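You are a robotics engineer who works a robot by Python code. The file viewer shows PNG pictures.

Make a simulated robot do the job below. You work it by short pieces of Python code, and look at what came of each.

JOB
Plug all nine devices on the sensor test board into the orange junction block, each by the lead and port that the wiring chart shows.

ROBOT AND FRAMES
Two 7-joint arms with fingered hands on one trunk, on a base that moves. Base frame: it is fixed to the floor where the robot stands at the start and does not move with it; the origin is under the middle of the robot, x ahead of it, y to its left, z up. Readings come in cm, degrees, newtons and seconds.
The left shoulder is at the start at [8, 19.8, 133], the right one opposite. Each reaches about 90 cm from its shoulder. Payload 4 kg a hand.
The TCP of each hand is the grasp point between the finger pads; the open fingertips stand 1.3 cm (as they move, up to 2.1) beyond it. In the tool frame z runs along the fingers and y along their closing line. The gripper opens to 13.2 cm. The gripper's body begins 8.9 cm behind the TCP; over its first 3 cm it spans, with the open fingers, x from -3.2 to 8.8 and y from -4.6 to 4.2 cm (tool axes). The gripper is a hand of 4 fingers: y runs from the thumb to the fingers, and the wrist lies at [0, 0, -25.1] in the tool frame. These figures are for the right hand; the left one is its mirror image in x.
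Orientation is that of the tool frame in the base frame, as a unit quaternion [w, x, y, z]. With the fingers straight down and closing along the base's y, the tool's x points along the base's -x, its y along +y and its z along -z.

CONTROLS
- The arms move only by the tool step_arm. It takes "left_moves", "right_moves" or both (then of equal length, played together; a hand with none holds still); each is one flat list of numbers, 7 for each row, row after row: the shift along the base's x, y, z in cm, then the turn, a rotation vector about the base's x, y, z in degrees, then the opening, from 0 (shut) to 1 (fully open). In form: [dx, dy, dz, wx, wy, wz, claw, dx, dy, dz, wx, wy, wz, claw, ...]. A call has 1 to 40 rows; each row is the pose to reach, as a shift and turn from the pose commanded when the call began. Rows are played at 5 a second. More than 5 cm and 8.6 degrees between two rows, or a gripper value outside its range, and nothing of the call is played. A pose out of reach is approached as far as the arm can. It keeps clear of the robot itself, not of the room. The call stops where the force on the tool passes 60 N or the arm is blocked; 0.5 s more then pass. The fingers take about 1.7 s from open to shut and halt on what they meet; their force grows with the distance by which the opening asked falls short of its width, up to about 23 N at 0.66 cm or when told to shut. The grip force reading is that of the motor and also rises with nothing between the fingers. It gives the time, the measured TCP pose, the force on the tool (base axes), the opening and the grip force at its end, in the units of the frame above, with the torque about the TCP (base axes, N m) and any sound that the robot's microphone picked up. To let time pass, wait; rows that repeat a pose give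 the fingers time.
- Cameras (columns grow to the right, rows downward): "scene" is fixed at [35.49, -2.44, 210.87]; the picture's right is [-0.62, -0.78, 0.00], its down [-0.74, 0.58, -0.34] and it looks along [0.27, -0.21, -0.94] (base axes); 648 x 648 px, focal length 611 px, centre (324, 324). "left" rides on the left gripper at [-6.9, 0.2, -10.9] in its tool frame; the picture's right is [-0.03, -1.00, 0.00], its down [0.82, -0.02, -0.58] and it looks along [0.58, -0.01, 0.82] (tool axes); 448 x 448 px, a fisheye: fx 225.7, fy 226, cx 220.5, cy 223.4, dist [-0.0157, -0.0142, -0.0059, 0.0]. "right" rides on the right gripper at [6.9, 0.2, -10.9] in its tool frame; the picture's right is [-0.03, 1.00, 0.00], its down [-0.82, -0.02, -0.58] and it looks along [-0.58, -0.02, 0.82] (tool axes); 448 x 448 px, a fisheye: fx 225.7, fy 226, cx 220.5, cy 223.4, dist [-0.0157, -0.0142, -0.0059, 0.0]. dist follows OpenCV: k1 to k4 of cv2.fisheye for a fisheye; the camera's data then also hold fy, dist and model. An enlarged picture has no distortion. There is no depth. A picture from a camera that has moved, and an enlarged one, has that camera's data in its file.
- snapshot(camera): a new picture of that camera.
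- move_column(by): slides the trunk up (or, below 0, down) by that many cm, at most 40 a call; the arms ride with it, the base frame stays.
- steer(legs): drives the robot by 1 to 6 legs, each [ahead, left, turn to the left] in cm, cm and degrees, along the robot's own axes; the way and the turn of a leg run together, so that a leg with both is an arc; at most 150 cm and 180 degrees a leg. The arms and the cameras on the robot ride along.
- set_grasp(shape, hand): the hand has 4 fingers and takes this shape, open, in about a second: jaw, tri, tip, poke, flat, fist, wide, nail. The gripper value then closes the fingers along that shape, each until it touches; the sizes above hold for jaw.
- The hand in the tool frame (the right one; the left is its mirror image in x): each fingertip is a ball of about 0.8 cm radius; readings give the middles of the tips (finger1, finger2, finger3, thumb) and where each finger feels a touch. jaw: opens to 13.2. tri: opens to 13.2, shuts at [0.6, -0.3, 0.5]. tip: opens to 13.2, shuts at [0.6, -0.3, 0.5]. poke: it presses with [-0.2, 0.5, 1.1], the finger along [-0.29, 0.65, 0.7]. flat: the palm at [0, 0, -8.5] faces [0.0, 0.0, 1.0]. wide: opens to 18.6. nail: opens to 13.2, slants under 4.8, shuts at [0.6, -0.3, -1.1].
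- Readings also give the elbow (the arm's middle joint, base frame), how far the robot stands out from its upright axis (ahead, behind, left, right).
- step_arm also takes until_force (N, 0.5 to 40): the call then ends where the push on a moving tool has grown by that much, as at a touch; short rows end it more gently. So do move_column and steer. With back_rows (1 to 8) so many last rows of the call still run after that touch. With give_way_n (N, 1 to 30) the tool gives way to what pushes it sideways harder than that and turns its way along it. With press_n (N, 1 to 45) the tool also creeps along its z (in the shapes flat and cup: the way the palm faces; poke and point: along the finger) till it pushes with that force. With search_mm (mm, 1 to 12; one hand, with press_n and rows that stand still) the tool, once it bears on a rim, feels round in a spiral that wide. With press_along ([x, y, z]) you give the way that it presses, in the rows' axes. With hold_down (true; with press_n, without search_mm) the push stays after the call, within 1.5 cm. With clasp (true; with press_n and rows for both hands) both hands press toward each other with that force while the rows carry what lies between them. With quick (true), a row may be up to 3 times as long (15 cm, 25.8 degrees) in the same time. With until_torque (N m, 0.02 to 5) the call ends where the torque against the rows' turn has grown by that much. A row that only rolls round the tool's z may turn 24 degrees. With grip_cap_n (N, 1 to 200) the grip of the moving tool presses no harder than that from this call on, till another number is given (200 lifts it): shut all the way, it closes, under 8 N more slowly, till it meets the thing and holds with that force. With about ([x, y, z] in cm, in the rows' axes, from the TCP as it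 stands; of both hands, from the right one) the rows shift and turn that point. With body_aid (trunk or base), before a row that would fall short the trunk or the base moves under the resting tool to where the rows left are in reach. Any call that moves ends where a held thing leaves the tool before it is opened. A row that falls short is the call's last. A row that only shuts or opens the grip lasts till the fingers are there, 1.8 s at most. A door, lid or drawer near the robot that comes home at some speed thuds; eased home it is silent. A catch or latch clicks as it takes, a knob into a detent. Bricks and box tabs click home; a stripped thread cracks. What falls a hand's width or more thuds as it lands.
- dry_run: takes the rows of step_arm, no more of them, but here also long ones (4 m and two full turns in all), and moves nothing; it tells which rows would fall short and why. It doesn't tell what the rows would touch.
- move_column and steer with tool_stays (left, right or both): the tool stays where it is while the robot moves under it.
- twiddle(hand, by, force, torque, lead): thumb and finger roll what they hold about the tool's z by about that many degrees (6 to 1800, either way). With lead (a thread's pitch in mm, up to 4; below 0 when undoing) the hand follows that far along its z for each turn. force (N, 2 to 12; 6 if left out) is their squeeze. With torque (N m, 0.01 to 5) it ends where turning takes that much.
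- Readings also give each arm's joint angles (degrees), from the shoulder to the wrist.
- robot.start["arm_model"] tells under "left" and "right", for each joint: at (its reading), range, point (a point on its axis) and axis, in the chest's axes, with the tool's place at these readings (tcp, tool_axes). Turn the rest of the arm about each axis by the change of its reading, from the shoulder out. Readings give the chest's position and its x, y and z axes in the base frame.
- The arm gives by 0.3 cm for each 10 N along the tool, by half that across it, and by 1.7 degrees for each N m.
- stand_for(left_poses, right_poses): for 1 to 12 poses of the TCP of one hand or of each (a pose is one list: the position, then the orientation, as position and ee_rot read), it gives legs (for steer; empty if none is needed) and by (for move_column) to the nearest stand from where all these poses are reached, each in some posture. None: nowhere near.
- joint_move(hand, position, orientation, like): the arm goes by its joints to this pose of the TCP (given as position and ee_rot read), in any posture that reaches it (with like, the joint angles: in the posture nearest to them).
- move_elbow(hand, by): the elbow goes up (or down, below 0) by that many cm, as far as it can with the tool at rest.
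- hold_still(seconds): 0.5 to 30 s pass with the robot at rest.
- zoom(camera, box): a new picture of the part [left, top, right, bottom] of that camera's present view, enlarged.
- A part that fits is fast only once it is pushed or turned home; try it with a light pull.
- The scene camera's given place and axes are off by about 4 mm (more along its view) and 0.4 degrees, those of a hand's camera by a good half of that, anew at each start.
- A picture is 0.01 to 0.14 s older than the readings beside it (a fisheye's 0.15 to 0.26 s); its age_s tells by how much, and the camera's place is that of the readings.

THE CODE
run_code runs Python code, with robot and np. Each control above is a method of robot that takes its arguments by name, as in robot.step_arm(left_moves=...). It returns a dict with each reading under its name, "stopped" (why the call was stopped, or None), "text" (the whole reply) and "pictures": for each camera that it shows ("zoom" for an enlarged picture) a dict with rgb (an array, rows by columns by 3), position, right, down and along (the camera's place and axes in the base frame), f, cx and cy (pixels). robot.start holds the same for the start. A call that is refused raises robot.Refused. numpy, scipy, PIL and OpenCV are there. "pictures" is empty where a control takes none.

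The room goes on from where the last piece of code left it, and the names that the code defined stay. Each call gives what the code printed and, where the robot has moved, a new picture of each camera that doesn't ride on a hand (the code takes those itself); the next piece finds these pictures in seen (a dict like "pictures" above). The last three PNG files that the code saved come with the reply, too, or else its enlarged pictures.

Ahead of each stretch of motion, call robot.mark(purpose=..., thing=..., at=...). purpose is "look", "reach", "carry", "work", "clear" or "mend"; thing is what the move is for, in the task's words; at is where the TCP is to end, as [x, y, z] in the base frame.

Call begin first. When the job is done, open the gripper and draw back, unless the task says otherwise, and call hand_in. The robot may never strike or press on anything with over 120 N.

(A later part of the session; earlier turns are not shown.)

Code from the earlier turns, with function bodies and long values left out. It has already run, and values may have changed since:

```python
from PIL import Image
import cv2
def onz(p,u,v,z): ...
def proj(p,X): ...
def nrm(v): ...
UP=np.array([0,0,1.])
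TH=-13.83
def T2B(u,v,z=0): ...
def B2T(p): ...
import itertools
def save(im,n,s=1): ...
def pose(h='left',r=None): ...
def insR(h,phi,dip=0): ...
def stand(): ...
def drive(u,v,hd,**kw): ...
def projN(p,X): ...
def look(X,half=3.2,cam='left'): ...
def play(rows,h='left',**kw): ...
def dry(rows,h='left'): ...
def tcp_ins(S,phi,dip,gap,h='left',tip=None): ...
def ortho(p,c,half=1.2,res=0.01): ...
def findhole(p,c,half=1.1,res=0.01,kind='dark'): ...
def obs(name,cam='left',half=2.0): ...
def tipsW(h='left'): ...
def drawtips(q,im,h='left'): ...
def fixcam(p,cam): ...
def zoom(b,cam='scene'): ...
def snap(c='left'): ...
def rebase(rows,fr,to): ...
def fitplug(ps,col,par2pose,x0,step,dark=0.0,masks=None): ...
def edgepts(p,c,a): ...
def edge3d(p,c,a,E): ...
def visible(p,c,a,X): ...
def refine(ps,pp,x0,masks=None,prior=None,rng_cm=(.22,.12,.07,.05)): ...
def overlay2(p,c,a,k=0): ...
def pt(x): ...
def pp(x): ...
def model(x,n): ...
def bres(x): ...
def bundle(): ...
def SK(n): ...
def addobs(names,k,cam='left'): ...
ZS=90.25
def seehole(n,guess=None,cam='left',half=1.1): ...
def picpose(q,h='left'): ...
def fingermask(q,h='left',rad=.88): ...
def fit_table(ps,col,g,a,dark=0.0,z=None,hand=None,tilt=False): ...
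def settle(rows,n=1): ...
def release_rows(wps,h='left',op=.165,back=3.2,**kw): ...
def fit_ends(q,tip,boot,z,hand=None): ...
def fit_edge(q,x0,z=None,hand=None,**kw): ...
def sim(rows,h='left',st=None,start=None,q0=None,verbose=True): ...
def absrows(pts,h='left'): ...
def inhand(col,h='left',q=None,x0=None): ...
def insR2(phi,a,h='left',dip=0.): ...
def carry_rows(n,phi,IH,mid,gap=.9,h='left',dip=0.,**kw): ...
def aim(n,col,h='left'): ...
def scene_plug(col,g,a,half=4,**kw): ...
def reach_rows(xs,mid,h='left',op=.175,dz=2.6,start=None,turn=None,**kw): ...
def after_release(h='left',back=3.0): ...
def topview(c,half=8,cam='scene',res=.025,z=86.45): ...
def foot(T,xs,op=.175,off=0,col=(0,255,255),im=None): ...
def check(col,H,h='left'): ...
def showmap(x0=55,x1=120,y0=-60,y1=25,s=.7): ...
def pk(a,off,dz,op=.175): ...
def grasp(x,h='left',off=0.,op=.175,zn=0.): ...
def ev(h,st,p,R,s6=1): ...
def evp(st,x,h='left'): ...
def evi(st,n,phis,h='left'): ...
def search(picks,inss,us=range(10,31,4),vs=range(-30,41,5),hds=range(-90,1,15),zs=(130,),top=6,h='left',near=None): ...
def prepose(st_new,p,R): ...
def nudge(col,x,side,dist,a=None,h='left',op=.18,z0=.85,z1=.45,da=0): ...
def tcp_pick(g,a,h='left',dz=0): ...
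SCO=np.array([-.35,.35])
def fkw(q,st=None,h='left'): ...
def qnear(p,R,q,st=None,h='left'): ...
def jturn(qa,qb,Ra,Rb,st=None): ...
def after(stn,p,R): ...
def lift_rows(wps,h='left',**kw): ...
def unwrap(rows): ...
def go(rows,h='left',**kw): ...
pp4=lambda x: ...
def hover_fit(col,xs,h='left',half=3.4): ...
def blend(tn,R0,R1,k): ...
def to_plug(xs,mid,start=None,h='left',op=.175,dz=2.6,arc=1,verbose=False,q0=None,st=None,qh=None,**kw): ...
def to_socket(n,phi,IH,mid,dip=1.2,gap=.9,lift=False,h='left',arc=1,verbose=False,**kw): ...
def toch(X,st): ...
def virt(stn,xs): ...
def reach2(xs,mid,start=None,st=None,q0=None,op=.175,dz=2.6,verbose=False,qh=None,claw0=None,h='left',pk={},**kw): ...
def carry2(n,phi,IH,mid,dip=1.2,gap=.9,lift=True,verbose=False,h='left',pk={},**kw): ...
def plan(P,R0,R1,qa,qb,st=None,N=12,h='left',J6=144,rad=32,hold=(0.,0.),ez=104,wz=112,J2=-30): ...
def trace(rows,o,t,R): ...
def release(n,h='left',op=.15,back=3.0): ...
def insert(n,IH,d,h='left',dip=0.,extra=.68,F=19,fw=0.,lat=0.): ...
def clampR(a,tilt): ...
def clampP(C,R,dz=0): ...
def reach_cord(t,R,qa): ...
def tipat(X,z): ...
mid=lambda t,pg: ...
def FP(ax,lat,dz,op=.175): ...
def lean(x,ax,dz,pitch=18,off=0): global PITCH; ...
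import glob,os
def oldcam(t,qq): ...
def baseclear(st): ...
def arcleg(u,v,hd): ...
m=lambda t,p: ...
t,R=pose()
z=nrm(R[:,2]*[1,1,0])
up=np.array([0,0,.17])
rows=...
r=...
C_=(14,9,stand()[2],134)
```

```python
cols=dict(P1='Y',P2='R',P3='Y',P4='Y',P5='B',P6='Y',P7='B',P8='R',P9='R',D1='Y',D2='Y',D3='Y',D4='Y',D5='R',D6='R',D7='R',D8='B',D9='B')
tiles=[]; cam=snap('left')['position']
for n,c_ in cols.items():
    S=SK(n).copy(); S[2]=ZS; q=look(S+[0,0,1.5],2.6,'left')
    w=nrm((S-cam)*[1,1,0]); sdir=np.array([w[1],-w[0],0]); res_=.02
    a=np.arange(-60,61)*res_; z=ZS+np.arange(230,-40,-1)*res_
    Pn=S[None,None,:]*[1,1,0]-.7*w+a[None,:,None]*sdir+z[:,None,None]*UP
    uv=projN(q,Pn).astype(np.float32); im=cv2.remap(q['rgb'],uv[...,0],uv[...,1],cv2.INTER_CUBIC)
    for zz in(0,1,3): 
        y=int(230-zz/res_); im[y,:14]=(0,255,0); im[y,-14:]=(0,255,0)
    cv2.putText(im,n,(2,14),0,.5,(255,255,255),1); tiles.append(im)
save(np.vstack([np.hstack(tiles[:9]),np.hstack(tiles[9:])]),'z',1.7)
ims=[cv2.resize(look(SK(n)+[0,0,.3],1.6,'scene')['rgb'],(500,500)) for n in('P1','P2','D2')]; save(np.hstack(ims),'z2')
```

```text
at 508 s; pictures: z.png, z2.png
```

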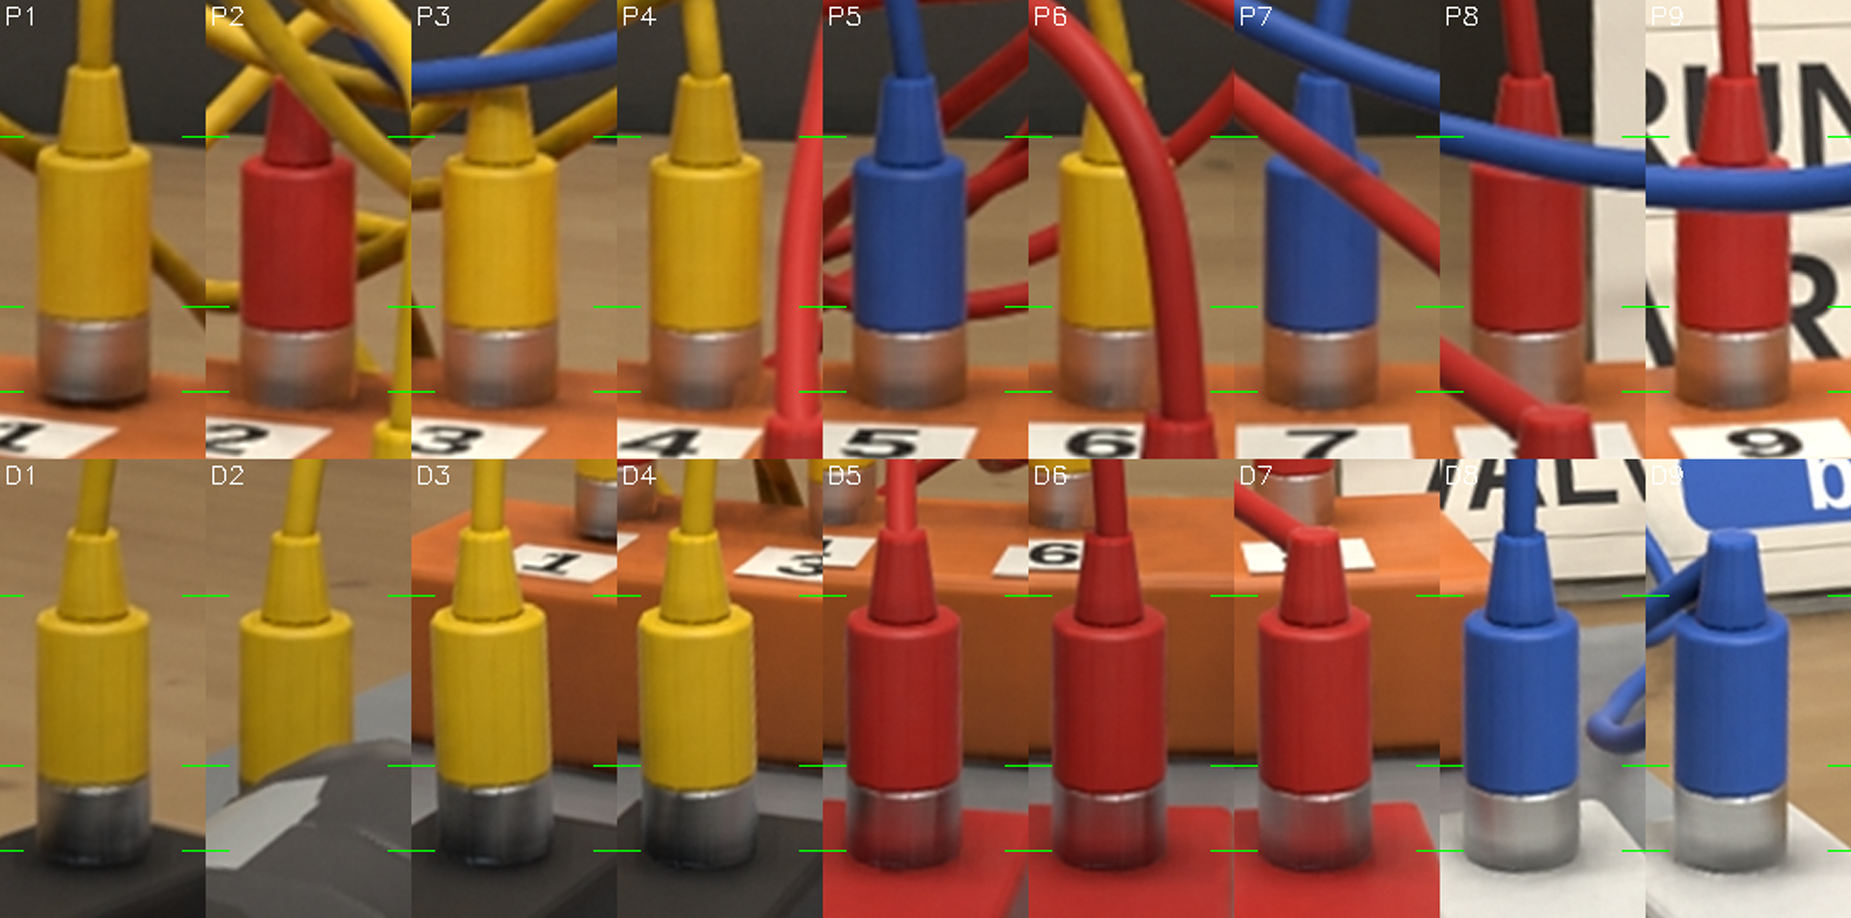

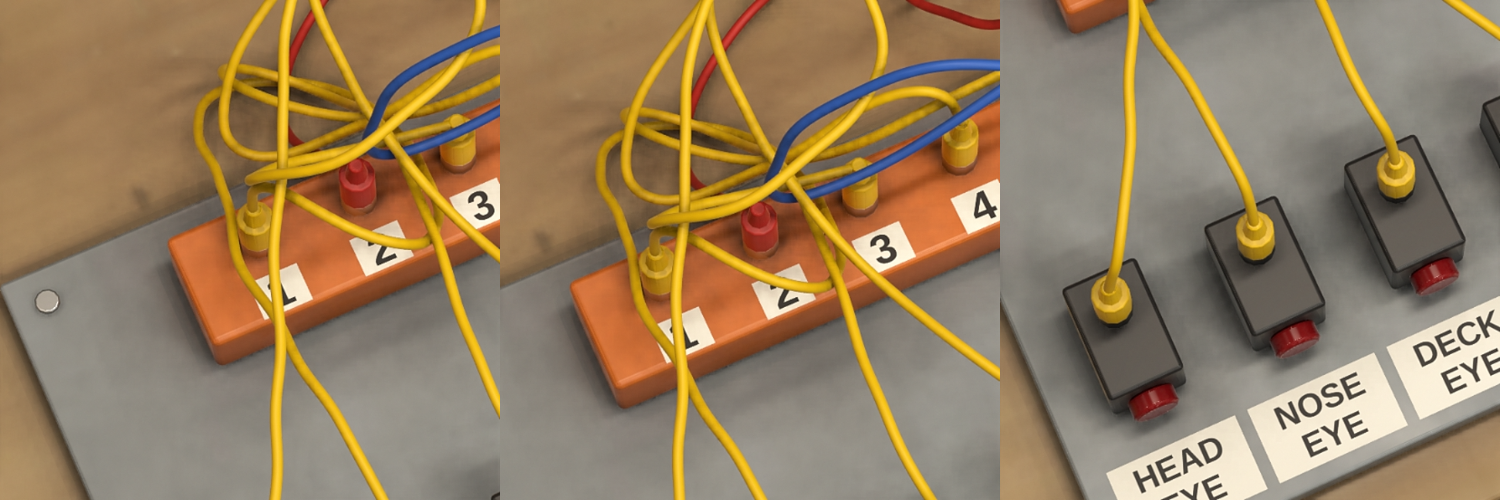

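```python
fs=sorted(glob.glob('**/*.png',recursive=True),key=lambda f:os.path.getmtime(f))
import collections
print(collections.Counter(os.path.dirname(f) for f in fs)); sub=[f for f in fs if os.path.dirname(f)]
print(sub[:3],sub[-5:])
if sub:
    im=Image.open(sub[-1]); print(im.size,{k:str(v)[:600] for k,v in im.info.items()})
```

```text
Counter({'pics': 1445, '': 21})
['pics/986_left.png', 'pics/1147_zoom.png', 'pics/001_scene.png'] ['pics/1538_zoom.png', 'pics/1083_left.png', 'pics/933_scene.png', 'pics/1556_scene.png', 'pics/123_zoom.png']
(648, 648) {}
at 508 s; pictures: none, as the robot has not moved
```

```python
sub=sorted(sub,key=lambda f:int(os.path.basename(f).split('_')[0]))
lf=[f for f in sub if f.endswith('_left.png')]; print(len(lf),lf[-3:])
for f in (lf[-1],lf[len(lf)//2],[f for f in sub if 'zoom' in f][-1]):
    im=Image.open(f); im.load(); print(f,im.size,{k:str(v)[:700] for k,v in im.info.items()})
```

```text
348 ['pics/1675_left.png', 'pics/1677_left.png', 'pics/1679_left.png']
pics/1679_left.png (448, 448) {}
pics/919_left.png (448, 448) {}
pics/1686_zoom.png (648, 648) {}
at 508 s; pictures: none, as the robot has not moved
```

```python
sel=[]; prev=None
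for f in lf:
    a=np.array(Image.open(f).convert('RGB')); h=cv2.cvtColor(a,cv2.COLOR_RGB2HSV)
    o=((h[...,0]>=7)&(h[...,0]<=13)&(h[...,1]>165)&(h[...,2]>110))[120:330].sum()
    if o>900 and (prev is None or np.abs(a.astype(int)-prev).mean()>5): sel.append((f,a)); prev=a.astype(int)
print(len(sel))
T_=[]
for f,a in sel[:48]:
    t_=cv2.resize(a[90:330,40:410],(246,160)); cv2.putText(t_,os.path.basename(f).split('_')[0],(2,14),0,.5,(0,255,255),1); T_.append(t_)
while len(T_)%8: T_.append(np.zeros_like(T_[0]))
save(np.vstack([np.hstack(T_[i:i+8]) for i in range(0,len(T_),8)]),'z')
```

```text
106
at 508 s; pictures: z.png
```

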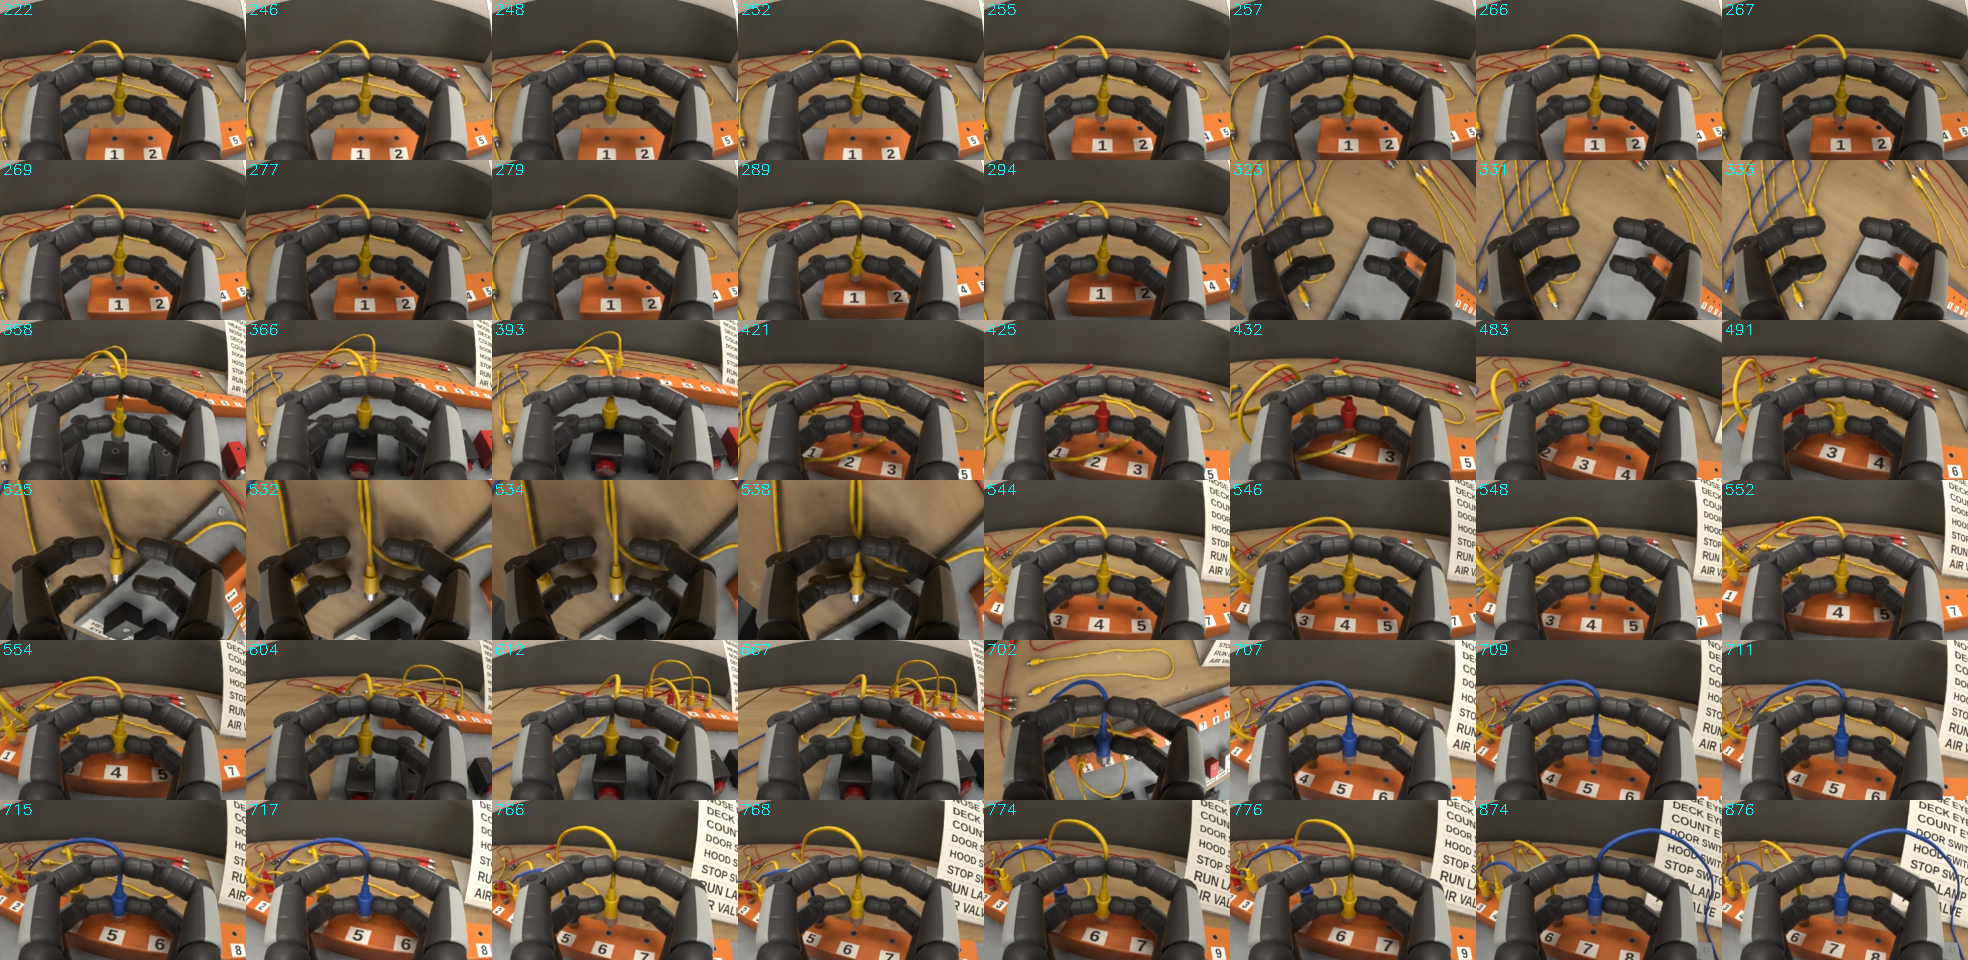

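```python
num=lambda f:int(os.path.basename(f).split('_')[0])
zs_=[f for f in sub if 284<=num(f)<=304]; print(zs_)
T_=[]
for f in zs_:
    if 'zoom' in f:
        t_=cv2.resize(np.array(Image.open(f).convert('RGB')),(448,448)); cv2.putText(t_,str(num(f)),(2,14),0,.5,(0,255,255),1); T_.append(t_)
T_=T_[:8]
while len(T_)%4: T_.append(np.zeros_like(T_[0]))
save(np.vstack([np.hstack(T_[i:i+4]) for i in range(0,len(T_),4)]),'z')
T_=[]
for f,a in sel[48:]:
    t_=cv2.resize(a[90:330,0:370],(246,160)); cv2.putText(t_,str(num(f)),(2,14),0,.5,(0,255,255),1); T_.append(t_)
while len(T_)%8: T_.append(np.zeros_like(T_[0]))
save(np.vstack([np.hstack(T_[i:i+8]) for i in range(0,len(T_),8)]),'z2')
```

```text
['pics/284_left.png', 'pics/285_zoom.png', 'pics/286_left.png', 'pics/287_zoom.png', 'pics/289_left.png', 'pics/290_zoom.png', 'pics/291_scene.png', 'pics/294_left.png', 'pics/295_zoom.png', 'pics/296_scene.png', 'pics/297_zoom.png', 'pics/298_zoom.png', 'pics/299_zoom.png', 'pics/300_zoom.png', 'pics/301_zoom.png', 'pics/302_zoom.png', 'pics/303_zoom.png', 'pics/304_zoom.png']
at 508 s; pictures: z.png, z2.png
```

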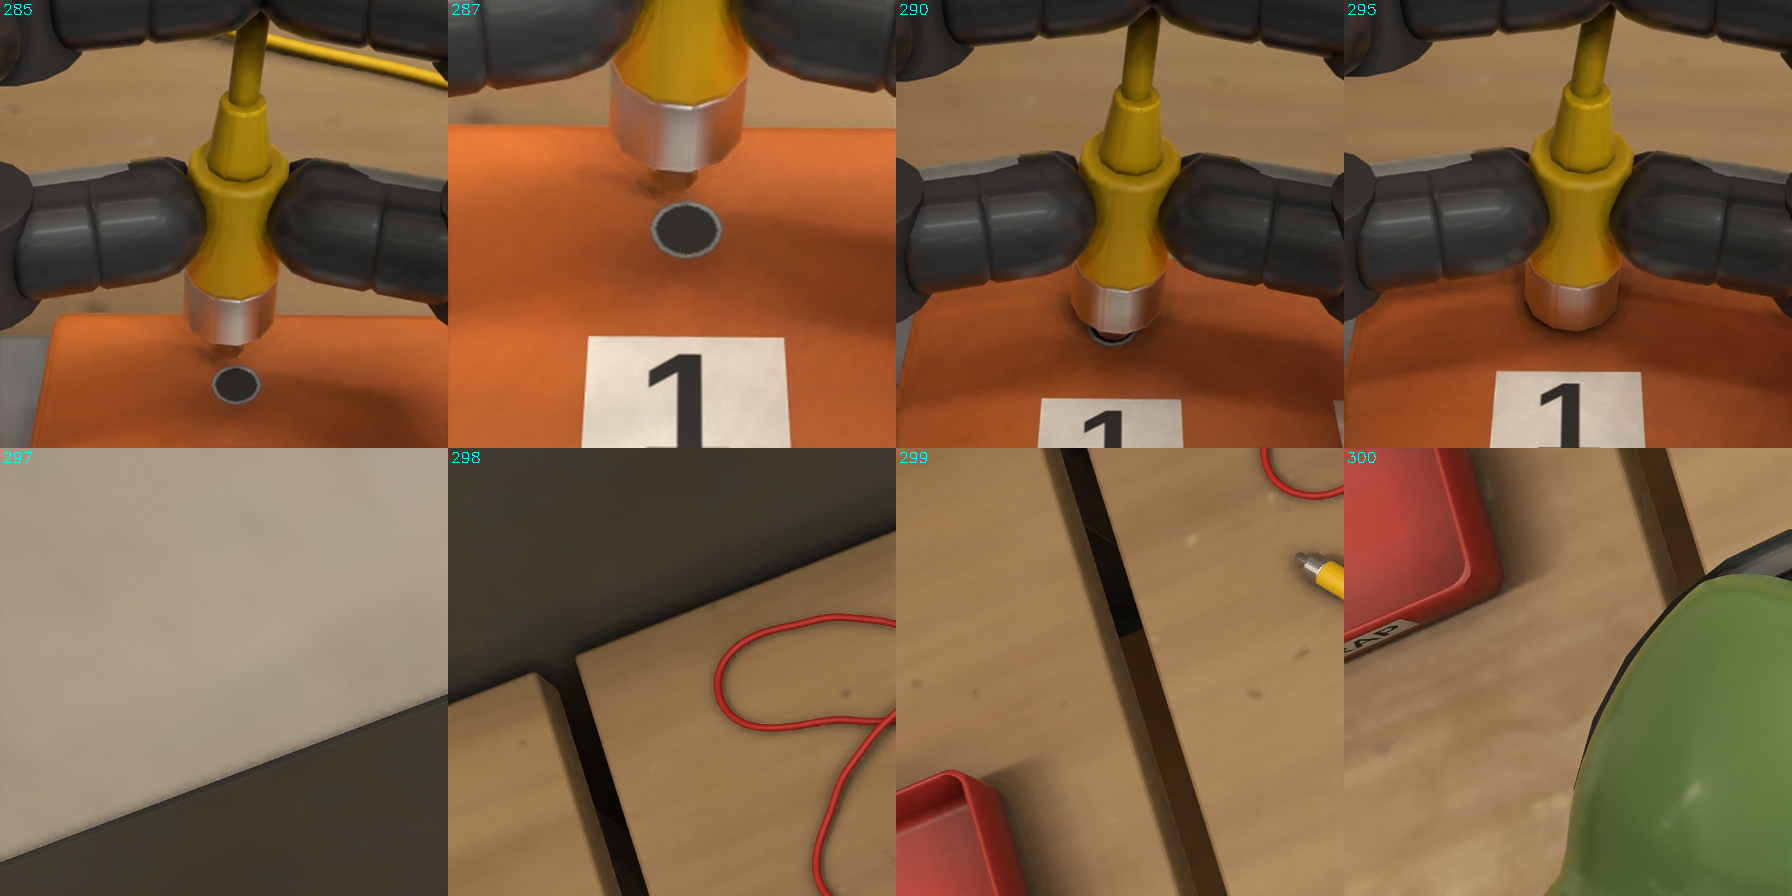

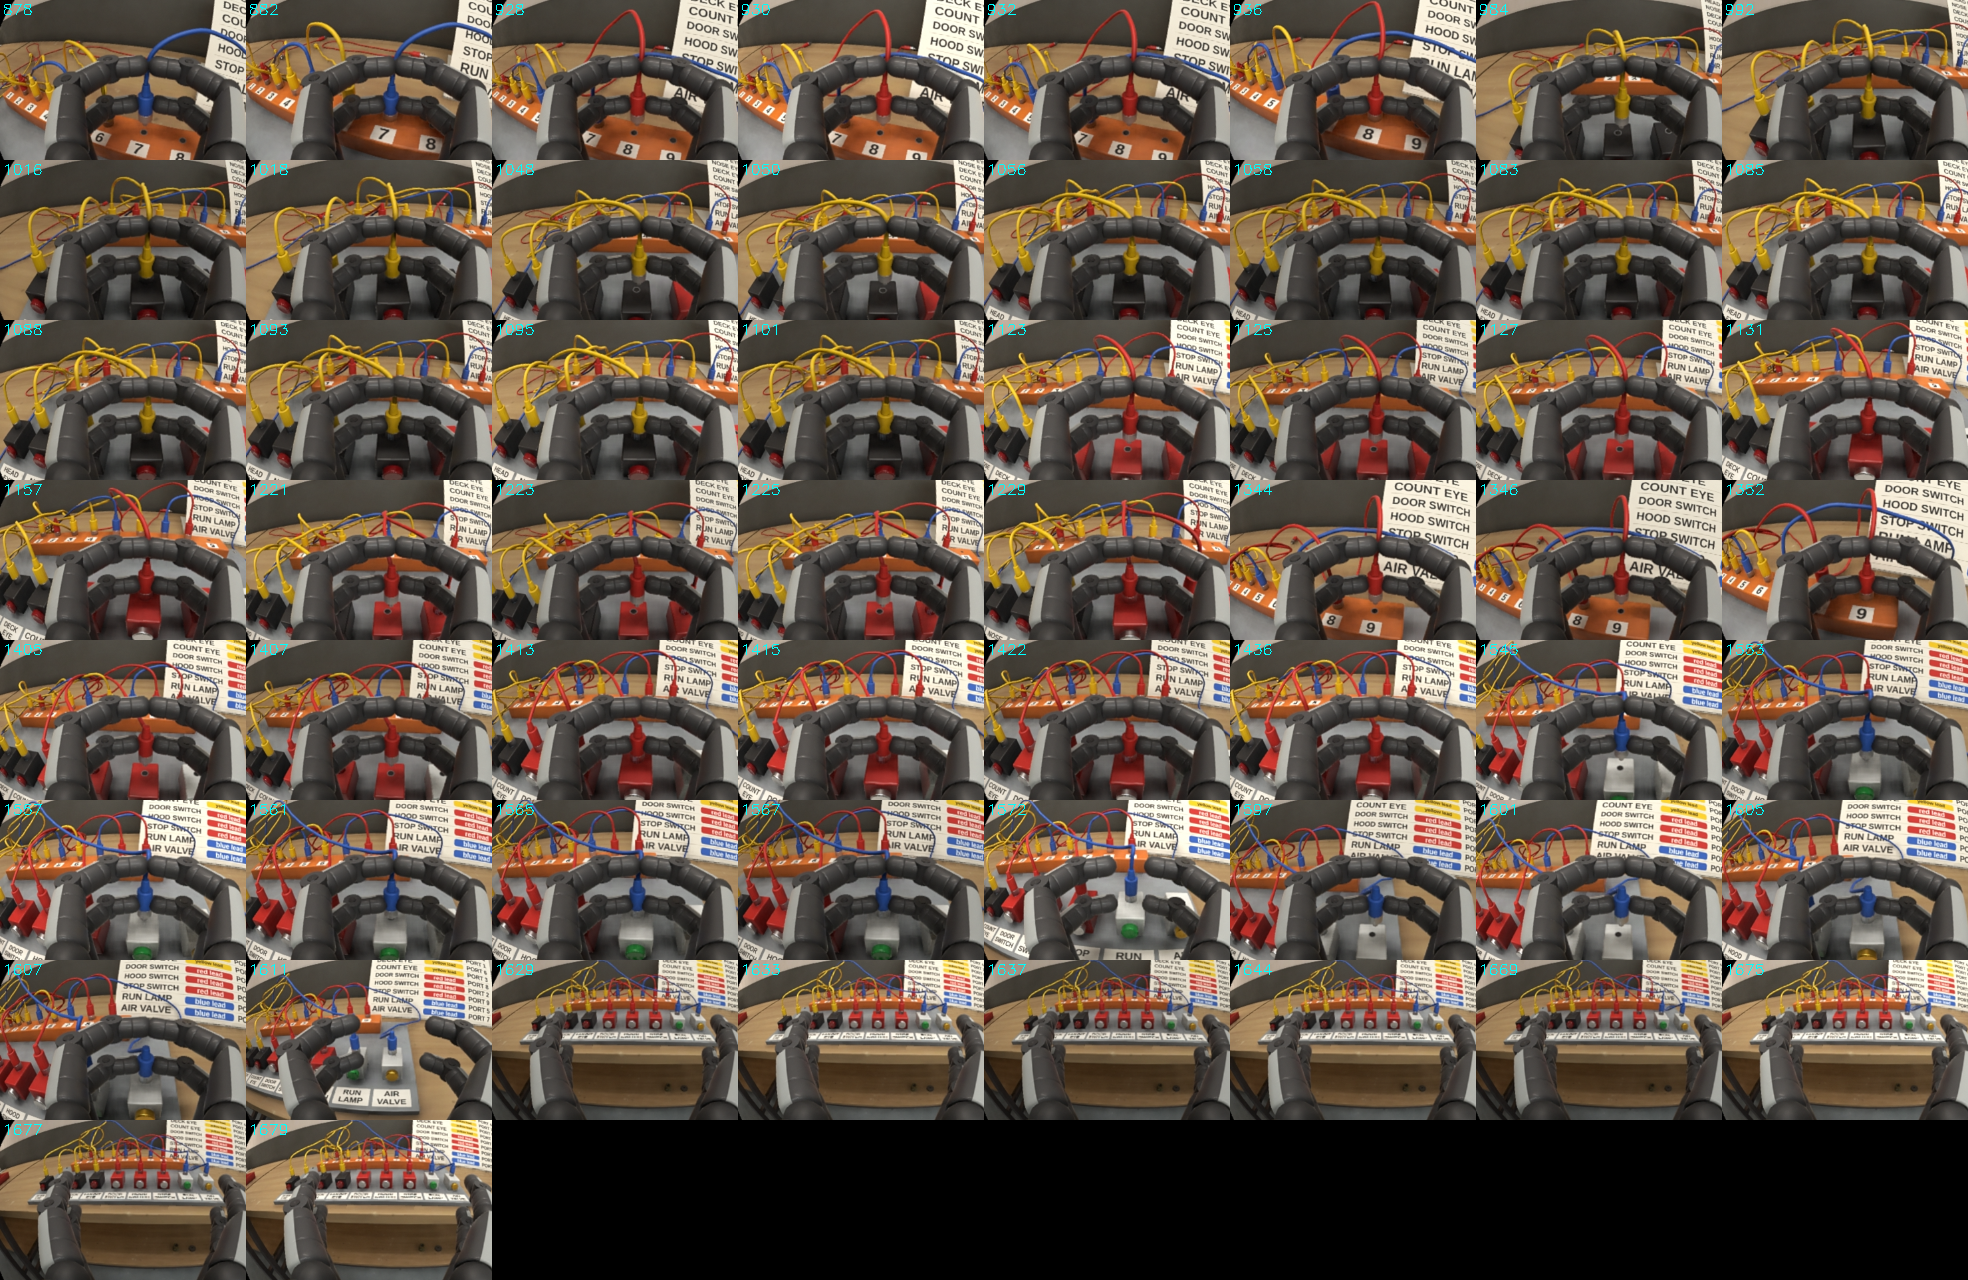

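```python
T_=[]
for n0 in (295,492,555,718,883,1351):
    c_=[f for f in sub if 'zoom' in f and n0-2<=num(f)<=n0+1]
    f=c_[0] if n0!=295 else 'pics/295_zoom.png'; a=np.array(Image.open(f).convert('RGB')); a=cv2.resize(a,(448,448))[230:448,130:330]
    t_=cv2.resize(a,None,fx=3,fy=3,interpolation=cv2.INTER_CUBIC); cv2.putText(t_,str(num(f)),(2,20),0,.7,(0,255,255),1); T_.append(t_)
save(np.vstack([np.hstack(T_[:3]),np.hstack(T_[3:])]),'z')
q=look(SK('P1')*[1,1,0]+[0,0,ZS+.6]+T2B(0,-2.4),3.4,'left'); save(q['rgb'],'z2',2.2)
```

```text
Traceback (most recent call last):
  File "code250", line 4, in <module>
    f=c_[0] if n0!=295 else 'pics/295_zoom.png'; a=np.array(Image.open(f).convert('RGB')); a=cv2.resize(a,(448,448))[230:448,130:330]
      ~~^^^
IndexError: list index out of range
at 508 s; pictures: none, as the robot has not moved
```

```python
T_=[]; zz=[f for f in sub if 'zoom' in f]
for n0 in (295,490,553,716,881,1351):
    f=min(zz,key=lambda f:abs(num(f)-n0)); a=np.array(Image.open(f).convert('RGB')); a=cv2.resize(a,(448,448))[230:448,130:330]
    t_=cv2.resize(a,None,fx=3,fy=3,interpolation=cv2.INTER_CUBIC); cv2.putText(t_,str(num(f)),(2,20),0,.7,(0,255,255),1); T_.append(t_)
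save(np.vstack([np.hstack(T_[:3]),np.hstack(T_[3:])]),'z')
q=look(SK('P1')*[1,1,0]+[0,0,ZS+.6]+T2B(0,-2.4),3.4,'left'); save(q['rgb'],'z2',2.2)
```

```text
at 508 s; pictures: z.png, z2.png
```

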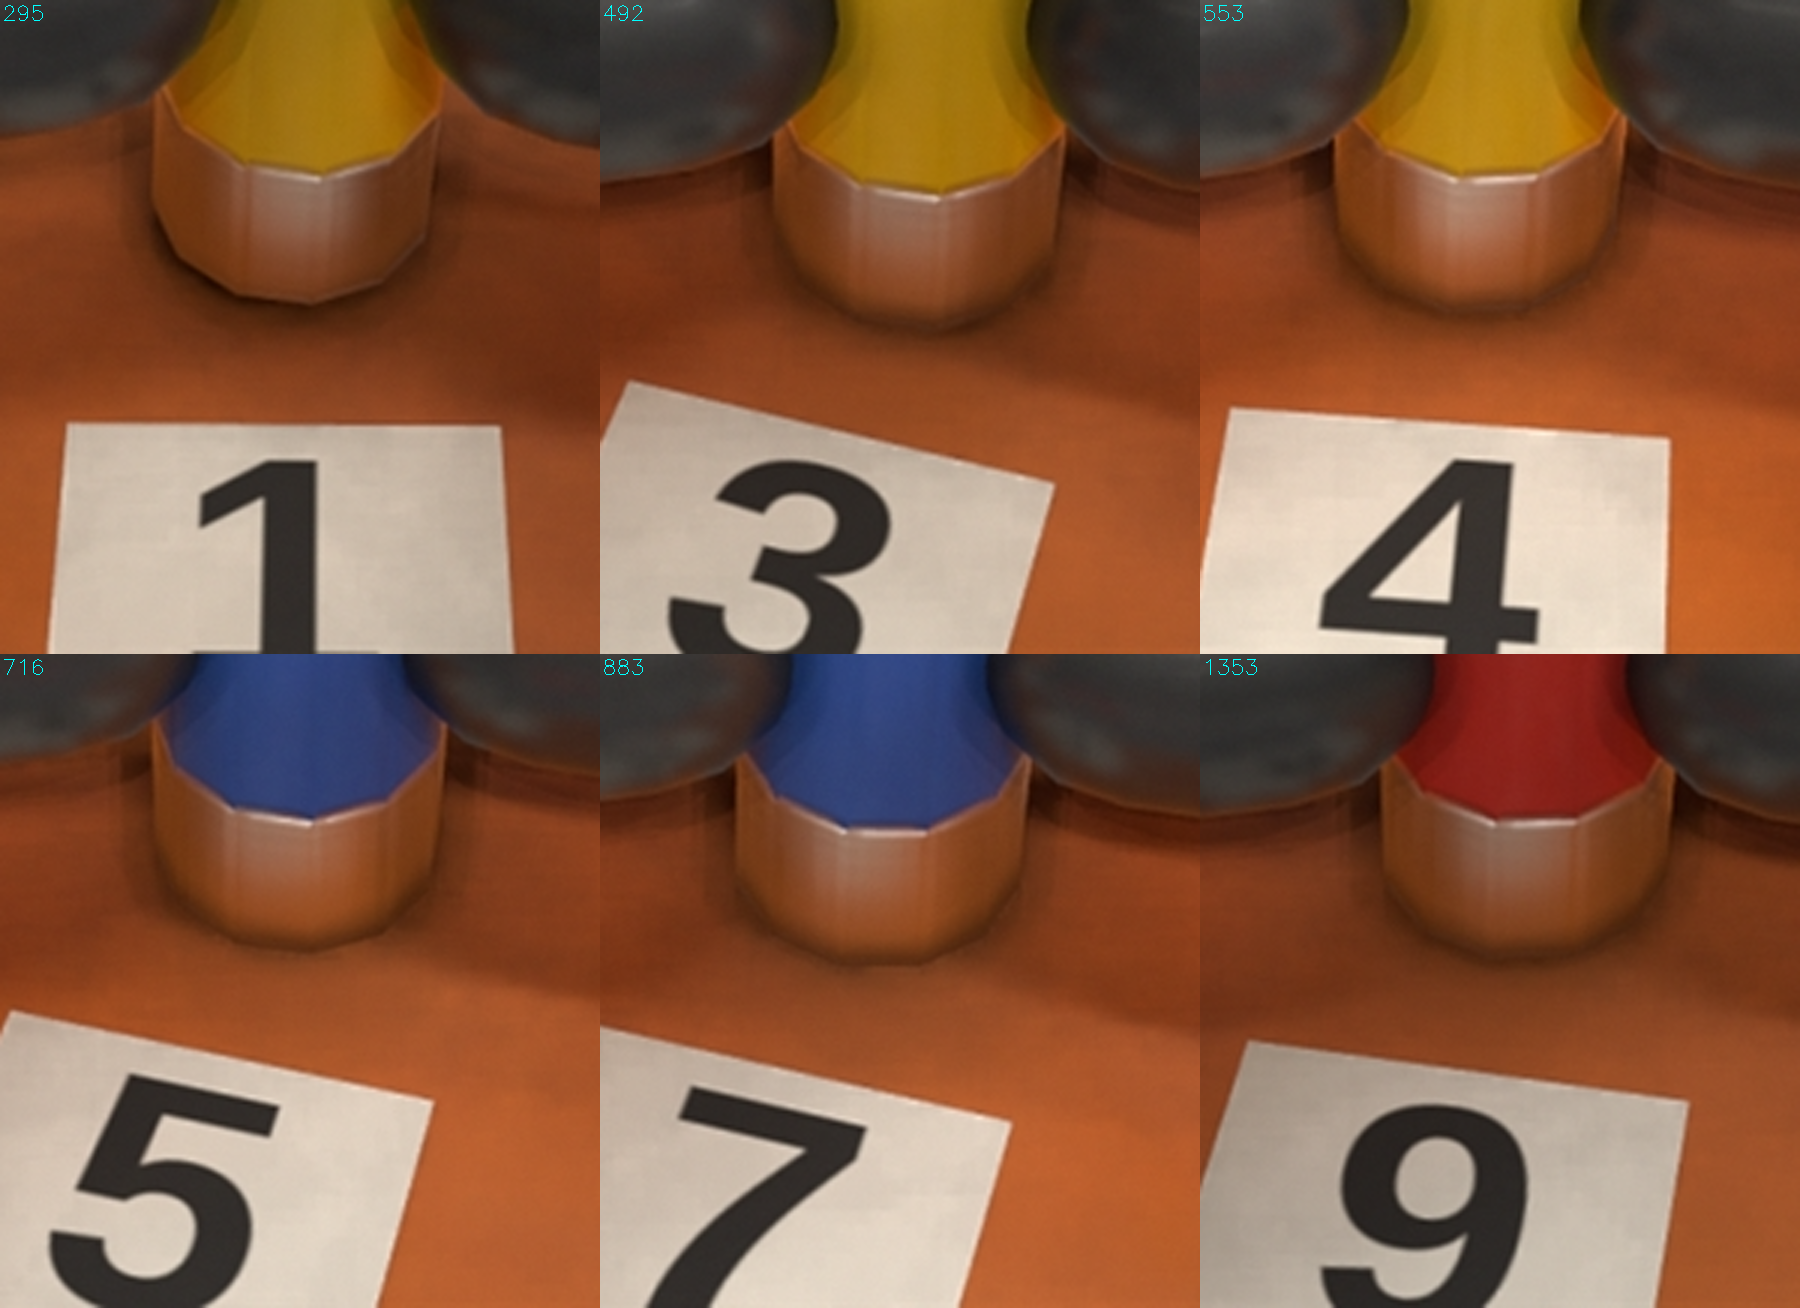

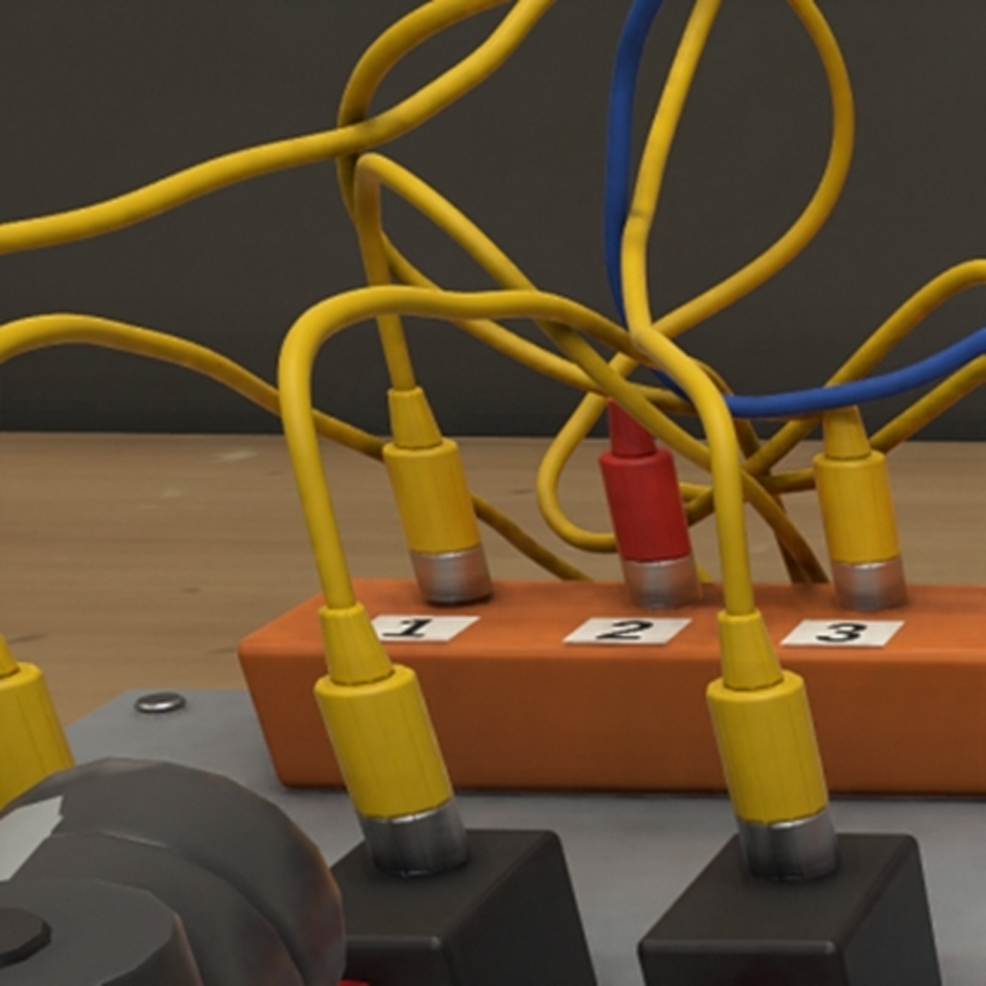

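```python
P1=SK('P1').copy(); P1[2]=ZS; print(B2T(P1[:2]))
qs=look(P1+T2B(-3,0,4),10,'scene'); qh=look(P1+T2B(-3,1,5),10,'left')
def gridim(q,s=1000):
    im=cv2.resize(q['rgb'],(s,s),interpolation=cv2.INTER_CUBIC)
    for k in range(0,s,100):
        cv2.line(im,(k,0),(k,8),(0,255,255),1); cv2.line(im,(0,k),(8,k),(0,255,255),1); cv2.putText(im,str(k),(k+2,20),0,.4,(0,255,255),1); cv2.putText(im,str(k),(10,k+4),0,.4,(0,255,255),1)
    return im
save(gridim(qs),'z'); save(gridim(qh),'z2'); print(qs['rgb'].shape,qh['rgb'].shape)
```

```text
[76.69745592 -3.93861578]
(648, 648, 3) (448, 448, 3)
at 508 s; pictures: z.png, z2.png
```

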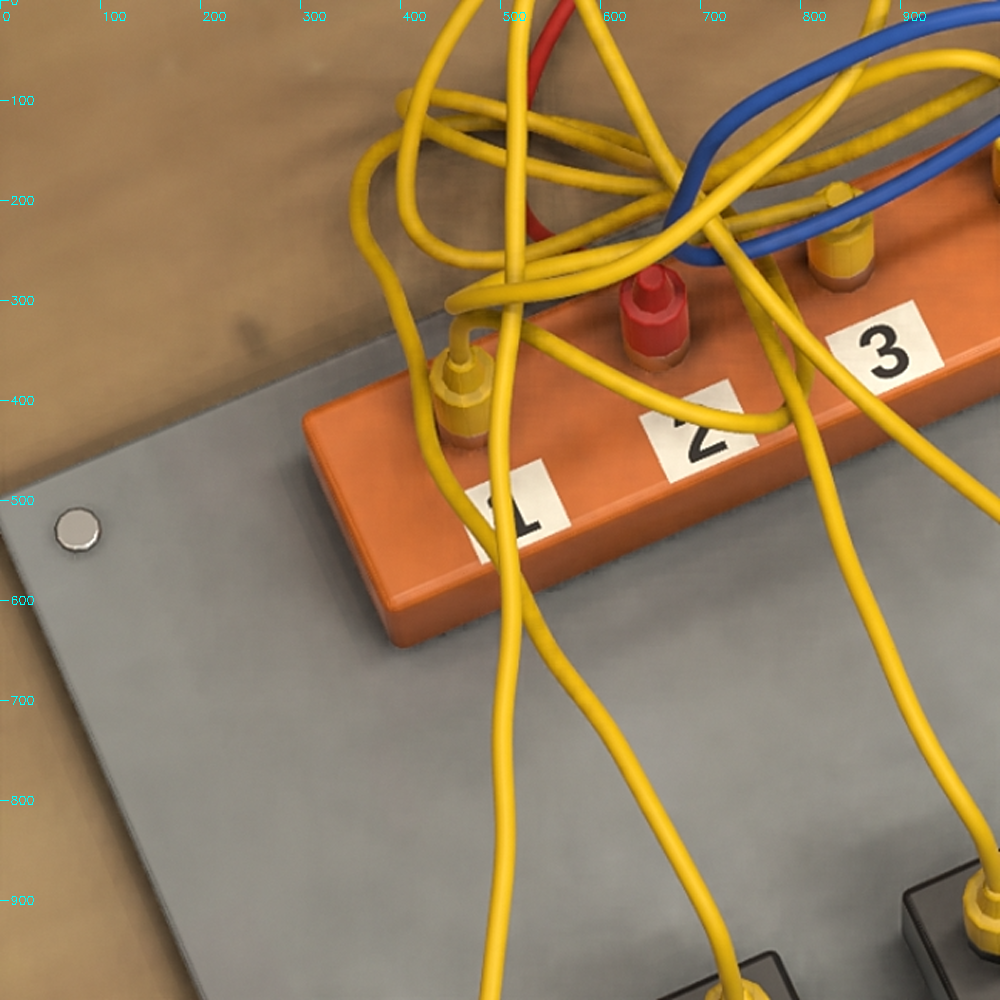

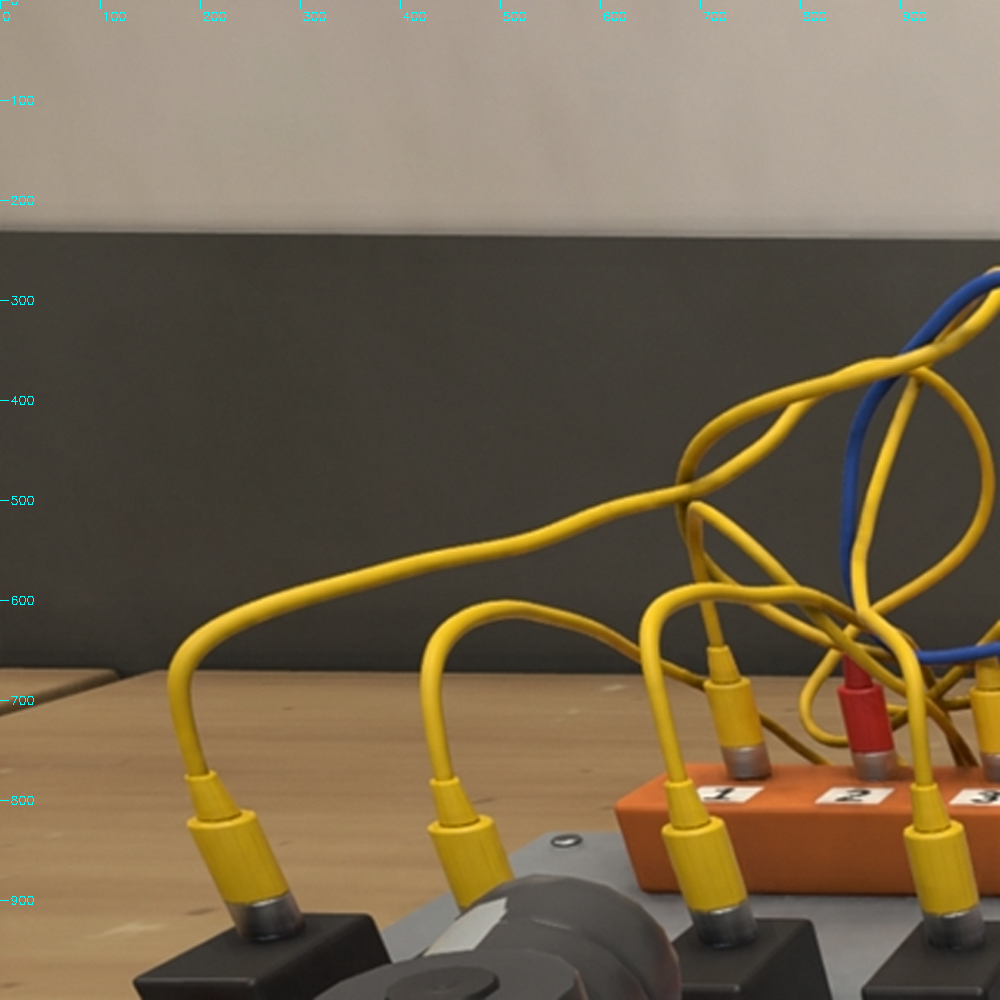

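```python
def tri_curve(ps,ph):
    ph=np.array(ph,float); tt=np.linspace(0,len(ph)-1,400); C=np.c_[np.interp(tt,range(len(ph)),ph[:,0]),np.interp(tt,range(len(ph)),ph[:,1])]
    for u,v in ps:
        best=None
        for z in np.arange(86,112,.1):
            X=onz(qs,u*.648,v*.648,z)+np.r_[SCO,0]; p=proj(qh,X)/.448; d=np.linalg.norm(C-p,axis=1).min()
            if best is None or d<best[0]: best=(d,X)
        print(np.round(B2T(best[1][:2]),1),best[1][2].round(1),'err',round(best[0]))
print('a'); tri_curve([(700,880),(620,750),(550,660),(500,560),(440,470),(420,410),(400,310),(358,220)],[(440,770),(430,680),(460,620),(510,607),(580,622),(640,655),(700,683),(762,718),(825,762)])
print('b'); tri_curve([(500,880),(503,740),(512,600),(498,480),(512,330),(517,200),(520,50)],[(198,770),(180,690),(200,635),(300,592),(420,563),(520,542),(600,512),(690,490),(760,447),(800,405)])
for n,ps,ph in(('P1',(460,368),(718,648)),('P2',(652,277),(852,660))):
    print(n); tri_curve([ps],[ph,(ph[0]+1,ph[1])])
```

```text
a
[64.1 -3.8] 96.5 err 1
[67.1 -3.5] 96.6 err 1
[69.5 -3. ] 96.1 err 1
[72.1 -3. ] 95.0 err 1
[74.8 -2.8] 93.8 err 1
[76.4 -3. ] 92.9 err 1
[79.3 -3.7] 91.0 err 1
[82.3 -3.8] 89.0 err 1
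b
[65.5 -0.3] 97.3 err 2
[68.  -1.4] 97.5 err 2
[70.4 -2.7] 97.7 err 2
[72.6 -3.4] 98.1 err 2
[75.3 -4.9] 98.3 err 2
[77.4 -5.9] 99.1 err 1
[79.8 -7.1] 100.3 err 10
P1
[76.6 -4. ] 93.9 err 2
P2
[76.8 -8.4] 93.7 err 12
at 508 s; pictures: none, as the robot has not moved
```

```python
def P1pose(phi,back=0.,dz=0.,dip=2.):
    R=insR(h='left',phi=TH+phi,dip=dip); g=P1+[0,0,2.4+dz]
    return g-R@np.array([1.8,0,-.85])-back*nrm(R[:,2]*[1,1,0]),R
s0=stand(); res=[]
for st in itertools.product(range(6,27,4),range(4,50,5),(-77.4,-70,-60,-50,-40),(135.2,)):
    if baseclear(st)<5: continue
    for phi in(-60,-75,-90):
        e=min(ev('left',st,*P1pose(phi))[0],ev('left',st,*P1pose(phi,7,1))[0])
        if e>12:
            qb=ev('left',st,*P1pose(phi,7,1))[1]
            res.append((round(np.hypot(st[0]-s0[0],st[1]-s0[1])+.4*abs(st[2]-s0[2])+.5*abs(qb[0]+56)),st,phi,round(e),qb.round()))
res.sort(key=lambda a:a[0])
for a in res[:14]: print(a)
for phi in(-55,-60,-75,-90): print(phi,ev('left',s0,*P1pose(phi)),ev('left',s0,*P1pose(phi,7,1))[0])
```

```text
(56, (14, 9, -40, 135.2), -60, 14, array([  26.,  -20.,   34.,   68., -107.,   70.,  153.]))
(57, (14, 14, -40, 135.2), -60, 16, array([ 17., -25.,  49.,  55., -99.,  60., 150.]))
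(57, (14, 19, -40, 135.2), -60, 20, array([  8., -23.,  48.,  53., -93.,  50., 152.]))
(58, (14, 9, -40, 135.2), -75, 25, array([  30.,  -10.,   49.,   34., -118.,   95.,  136.]))
(58, (14, 24, -40, 135.2), -60, 16, array([  0., -24.,  74.,  16., -74.,  46., 132.]))
(59, (10, 14, -40, 135.2), -60, 26, array([ 18., -19.,  56.,  37., -97.,  62., 145.]))
(59, (10, 19, -40, 135.2), -60, 21, array([ 10., -18.,  63.,  24., -87.,  54., 140.]))
(60, (10, 9, -40, 135.2), -60, 27, array([  26.,  -20.,   56.,   38., -103.,   71.,  143.]))
(60, (10, 24, -40, 135.2), -60, 15, array([  3., -12.,  59.,  23., -80.,  47., 139.]))
(60, (14, 14, -40, 135.2), -75, 23, array([  23.,  -10.,   49.,   34., -112.,   86.,  139.]))
(61, (14, 19, -40, 135.2), -75, 19, array([  16.,   -9.,   57.,   22., -105.,   77.,  137.]))
(61, (14, 24, -50, 135.2), -60, 15, array([ 13., -26.,  49.,  55., -89.,  44., 152.]))
(61, (18, 14, -40, 135.2), -75, 28, array([  23.,  -18.,   46.,   50., -113.,   85.,  144.]))
(61, (18, 19, -40, 135.2), -75, 28, array([  15.,  -19.,   56.,   37., -106.,   75.,  142.]))
-55 (np.float64(0.6856517686918835), array([  74.37421841,  -21.6808147 ,   24.9481069 ,   78.73270779,
       -110.67403298,   77.63810741,  150.27252067])) -7.617515750281697
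-60 (np.float64(8.56352612750193), array([  75.85628805,  -18.36451048,   25.32222914,   75.04228134,
       -114.58509467,   85.71546581,  147.40375294])) 3.1752053359834918
-75 (np.float64(29.3806265041855), array([  77.6193735 ,  -17.40939519,   59.04858175,   28.36081344,
       -125.85202824,  107.22001967,  125.93008976])) 18.453262743792592
-90 (np.float64(20.362307660626556), array([  76.65227948,   10.23378605,   15.16437776,   52.60183619,
       -140.750352  ,  128.219109  ,  121.45336876])) 10.053872549587624
at 508 s; pictures: none, as the robot has not moved
```

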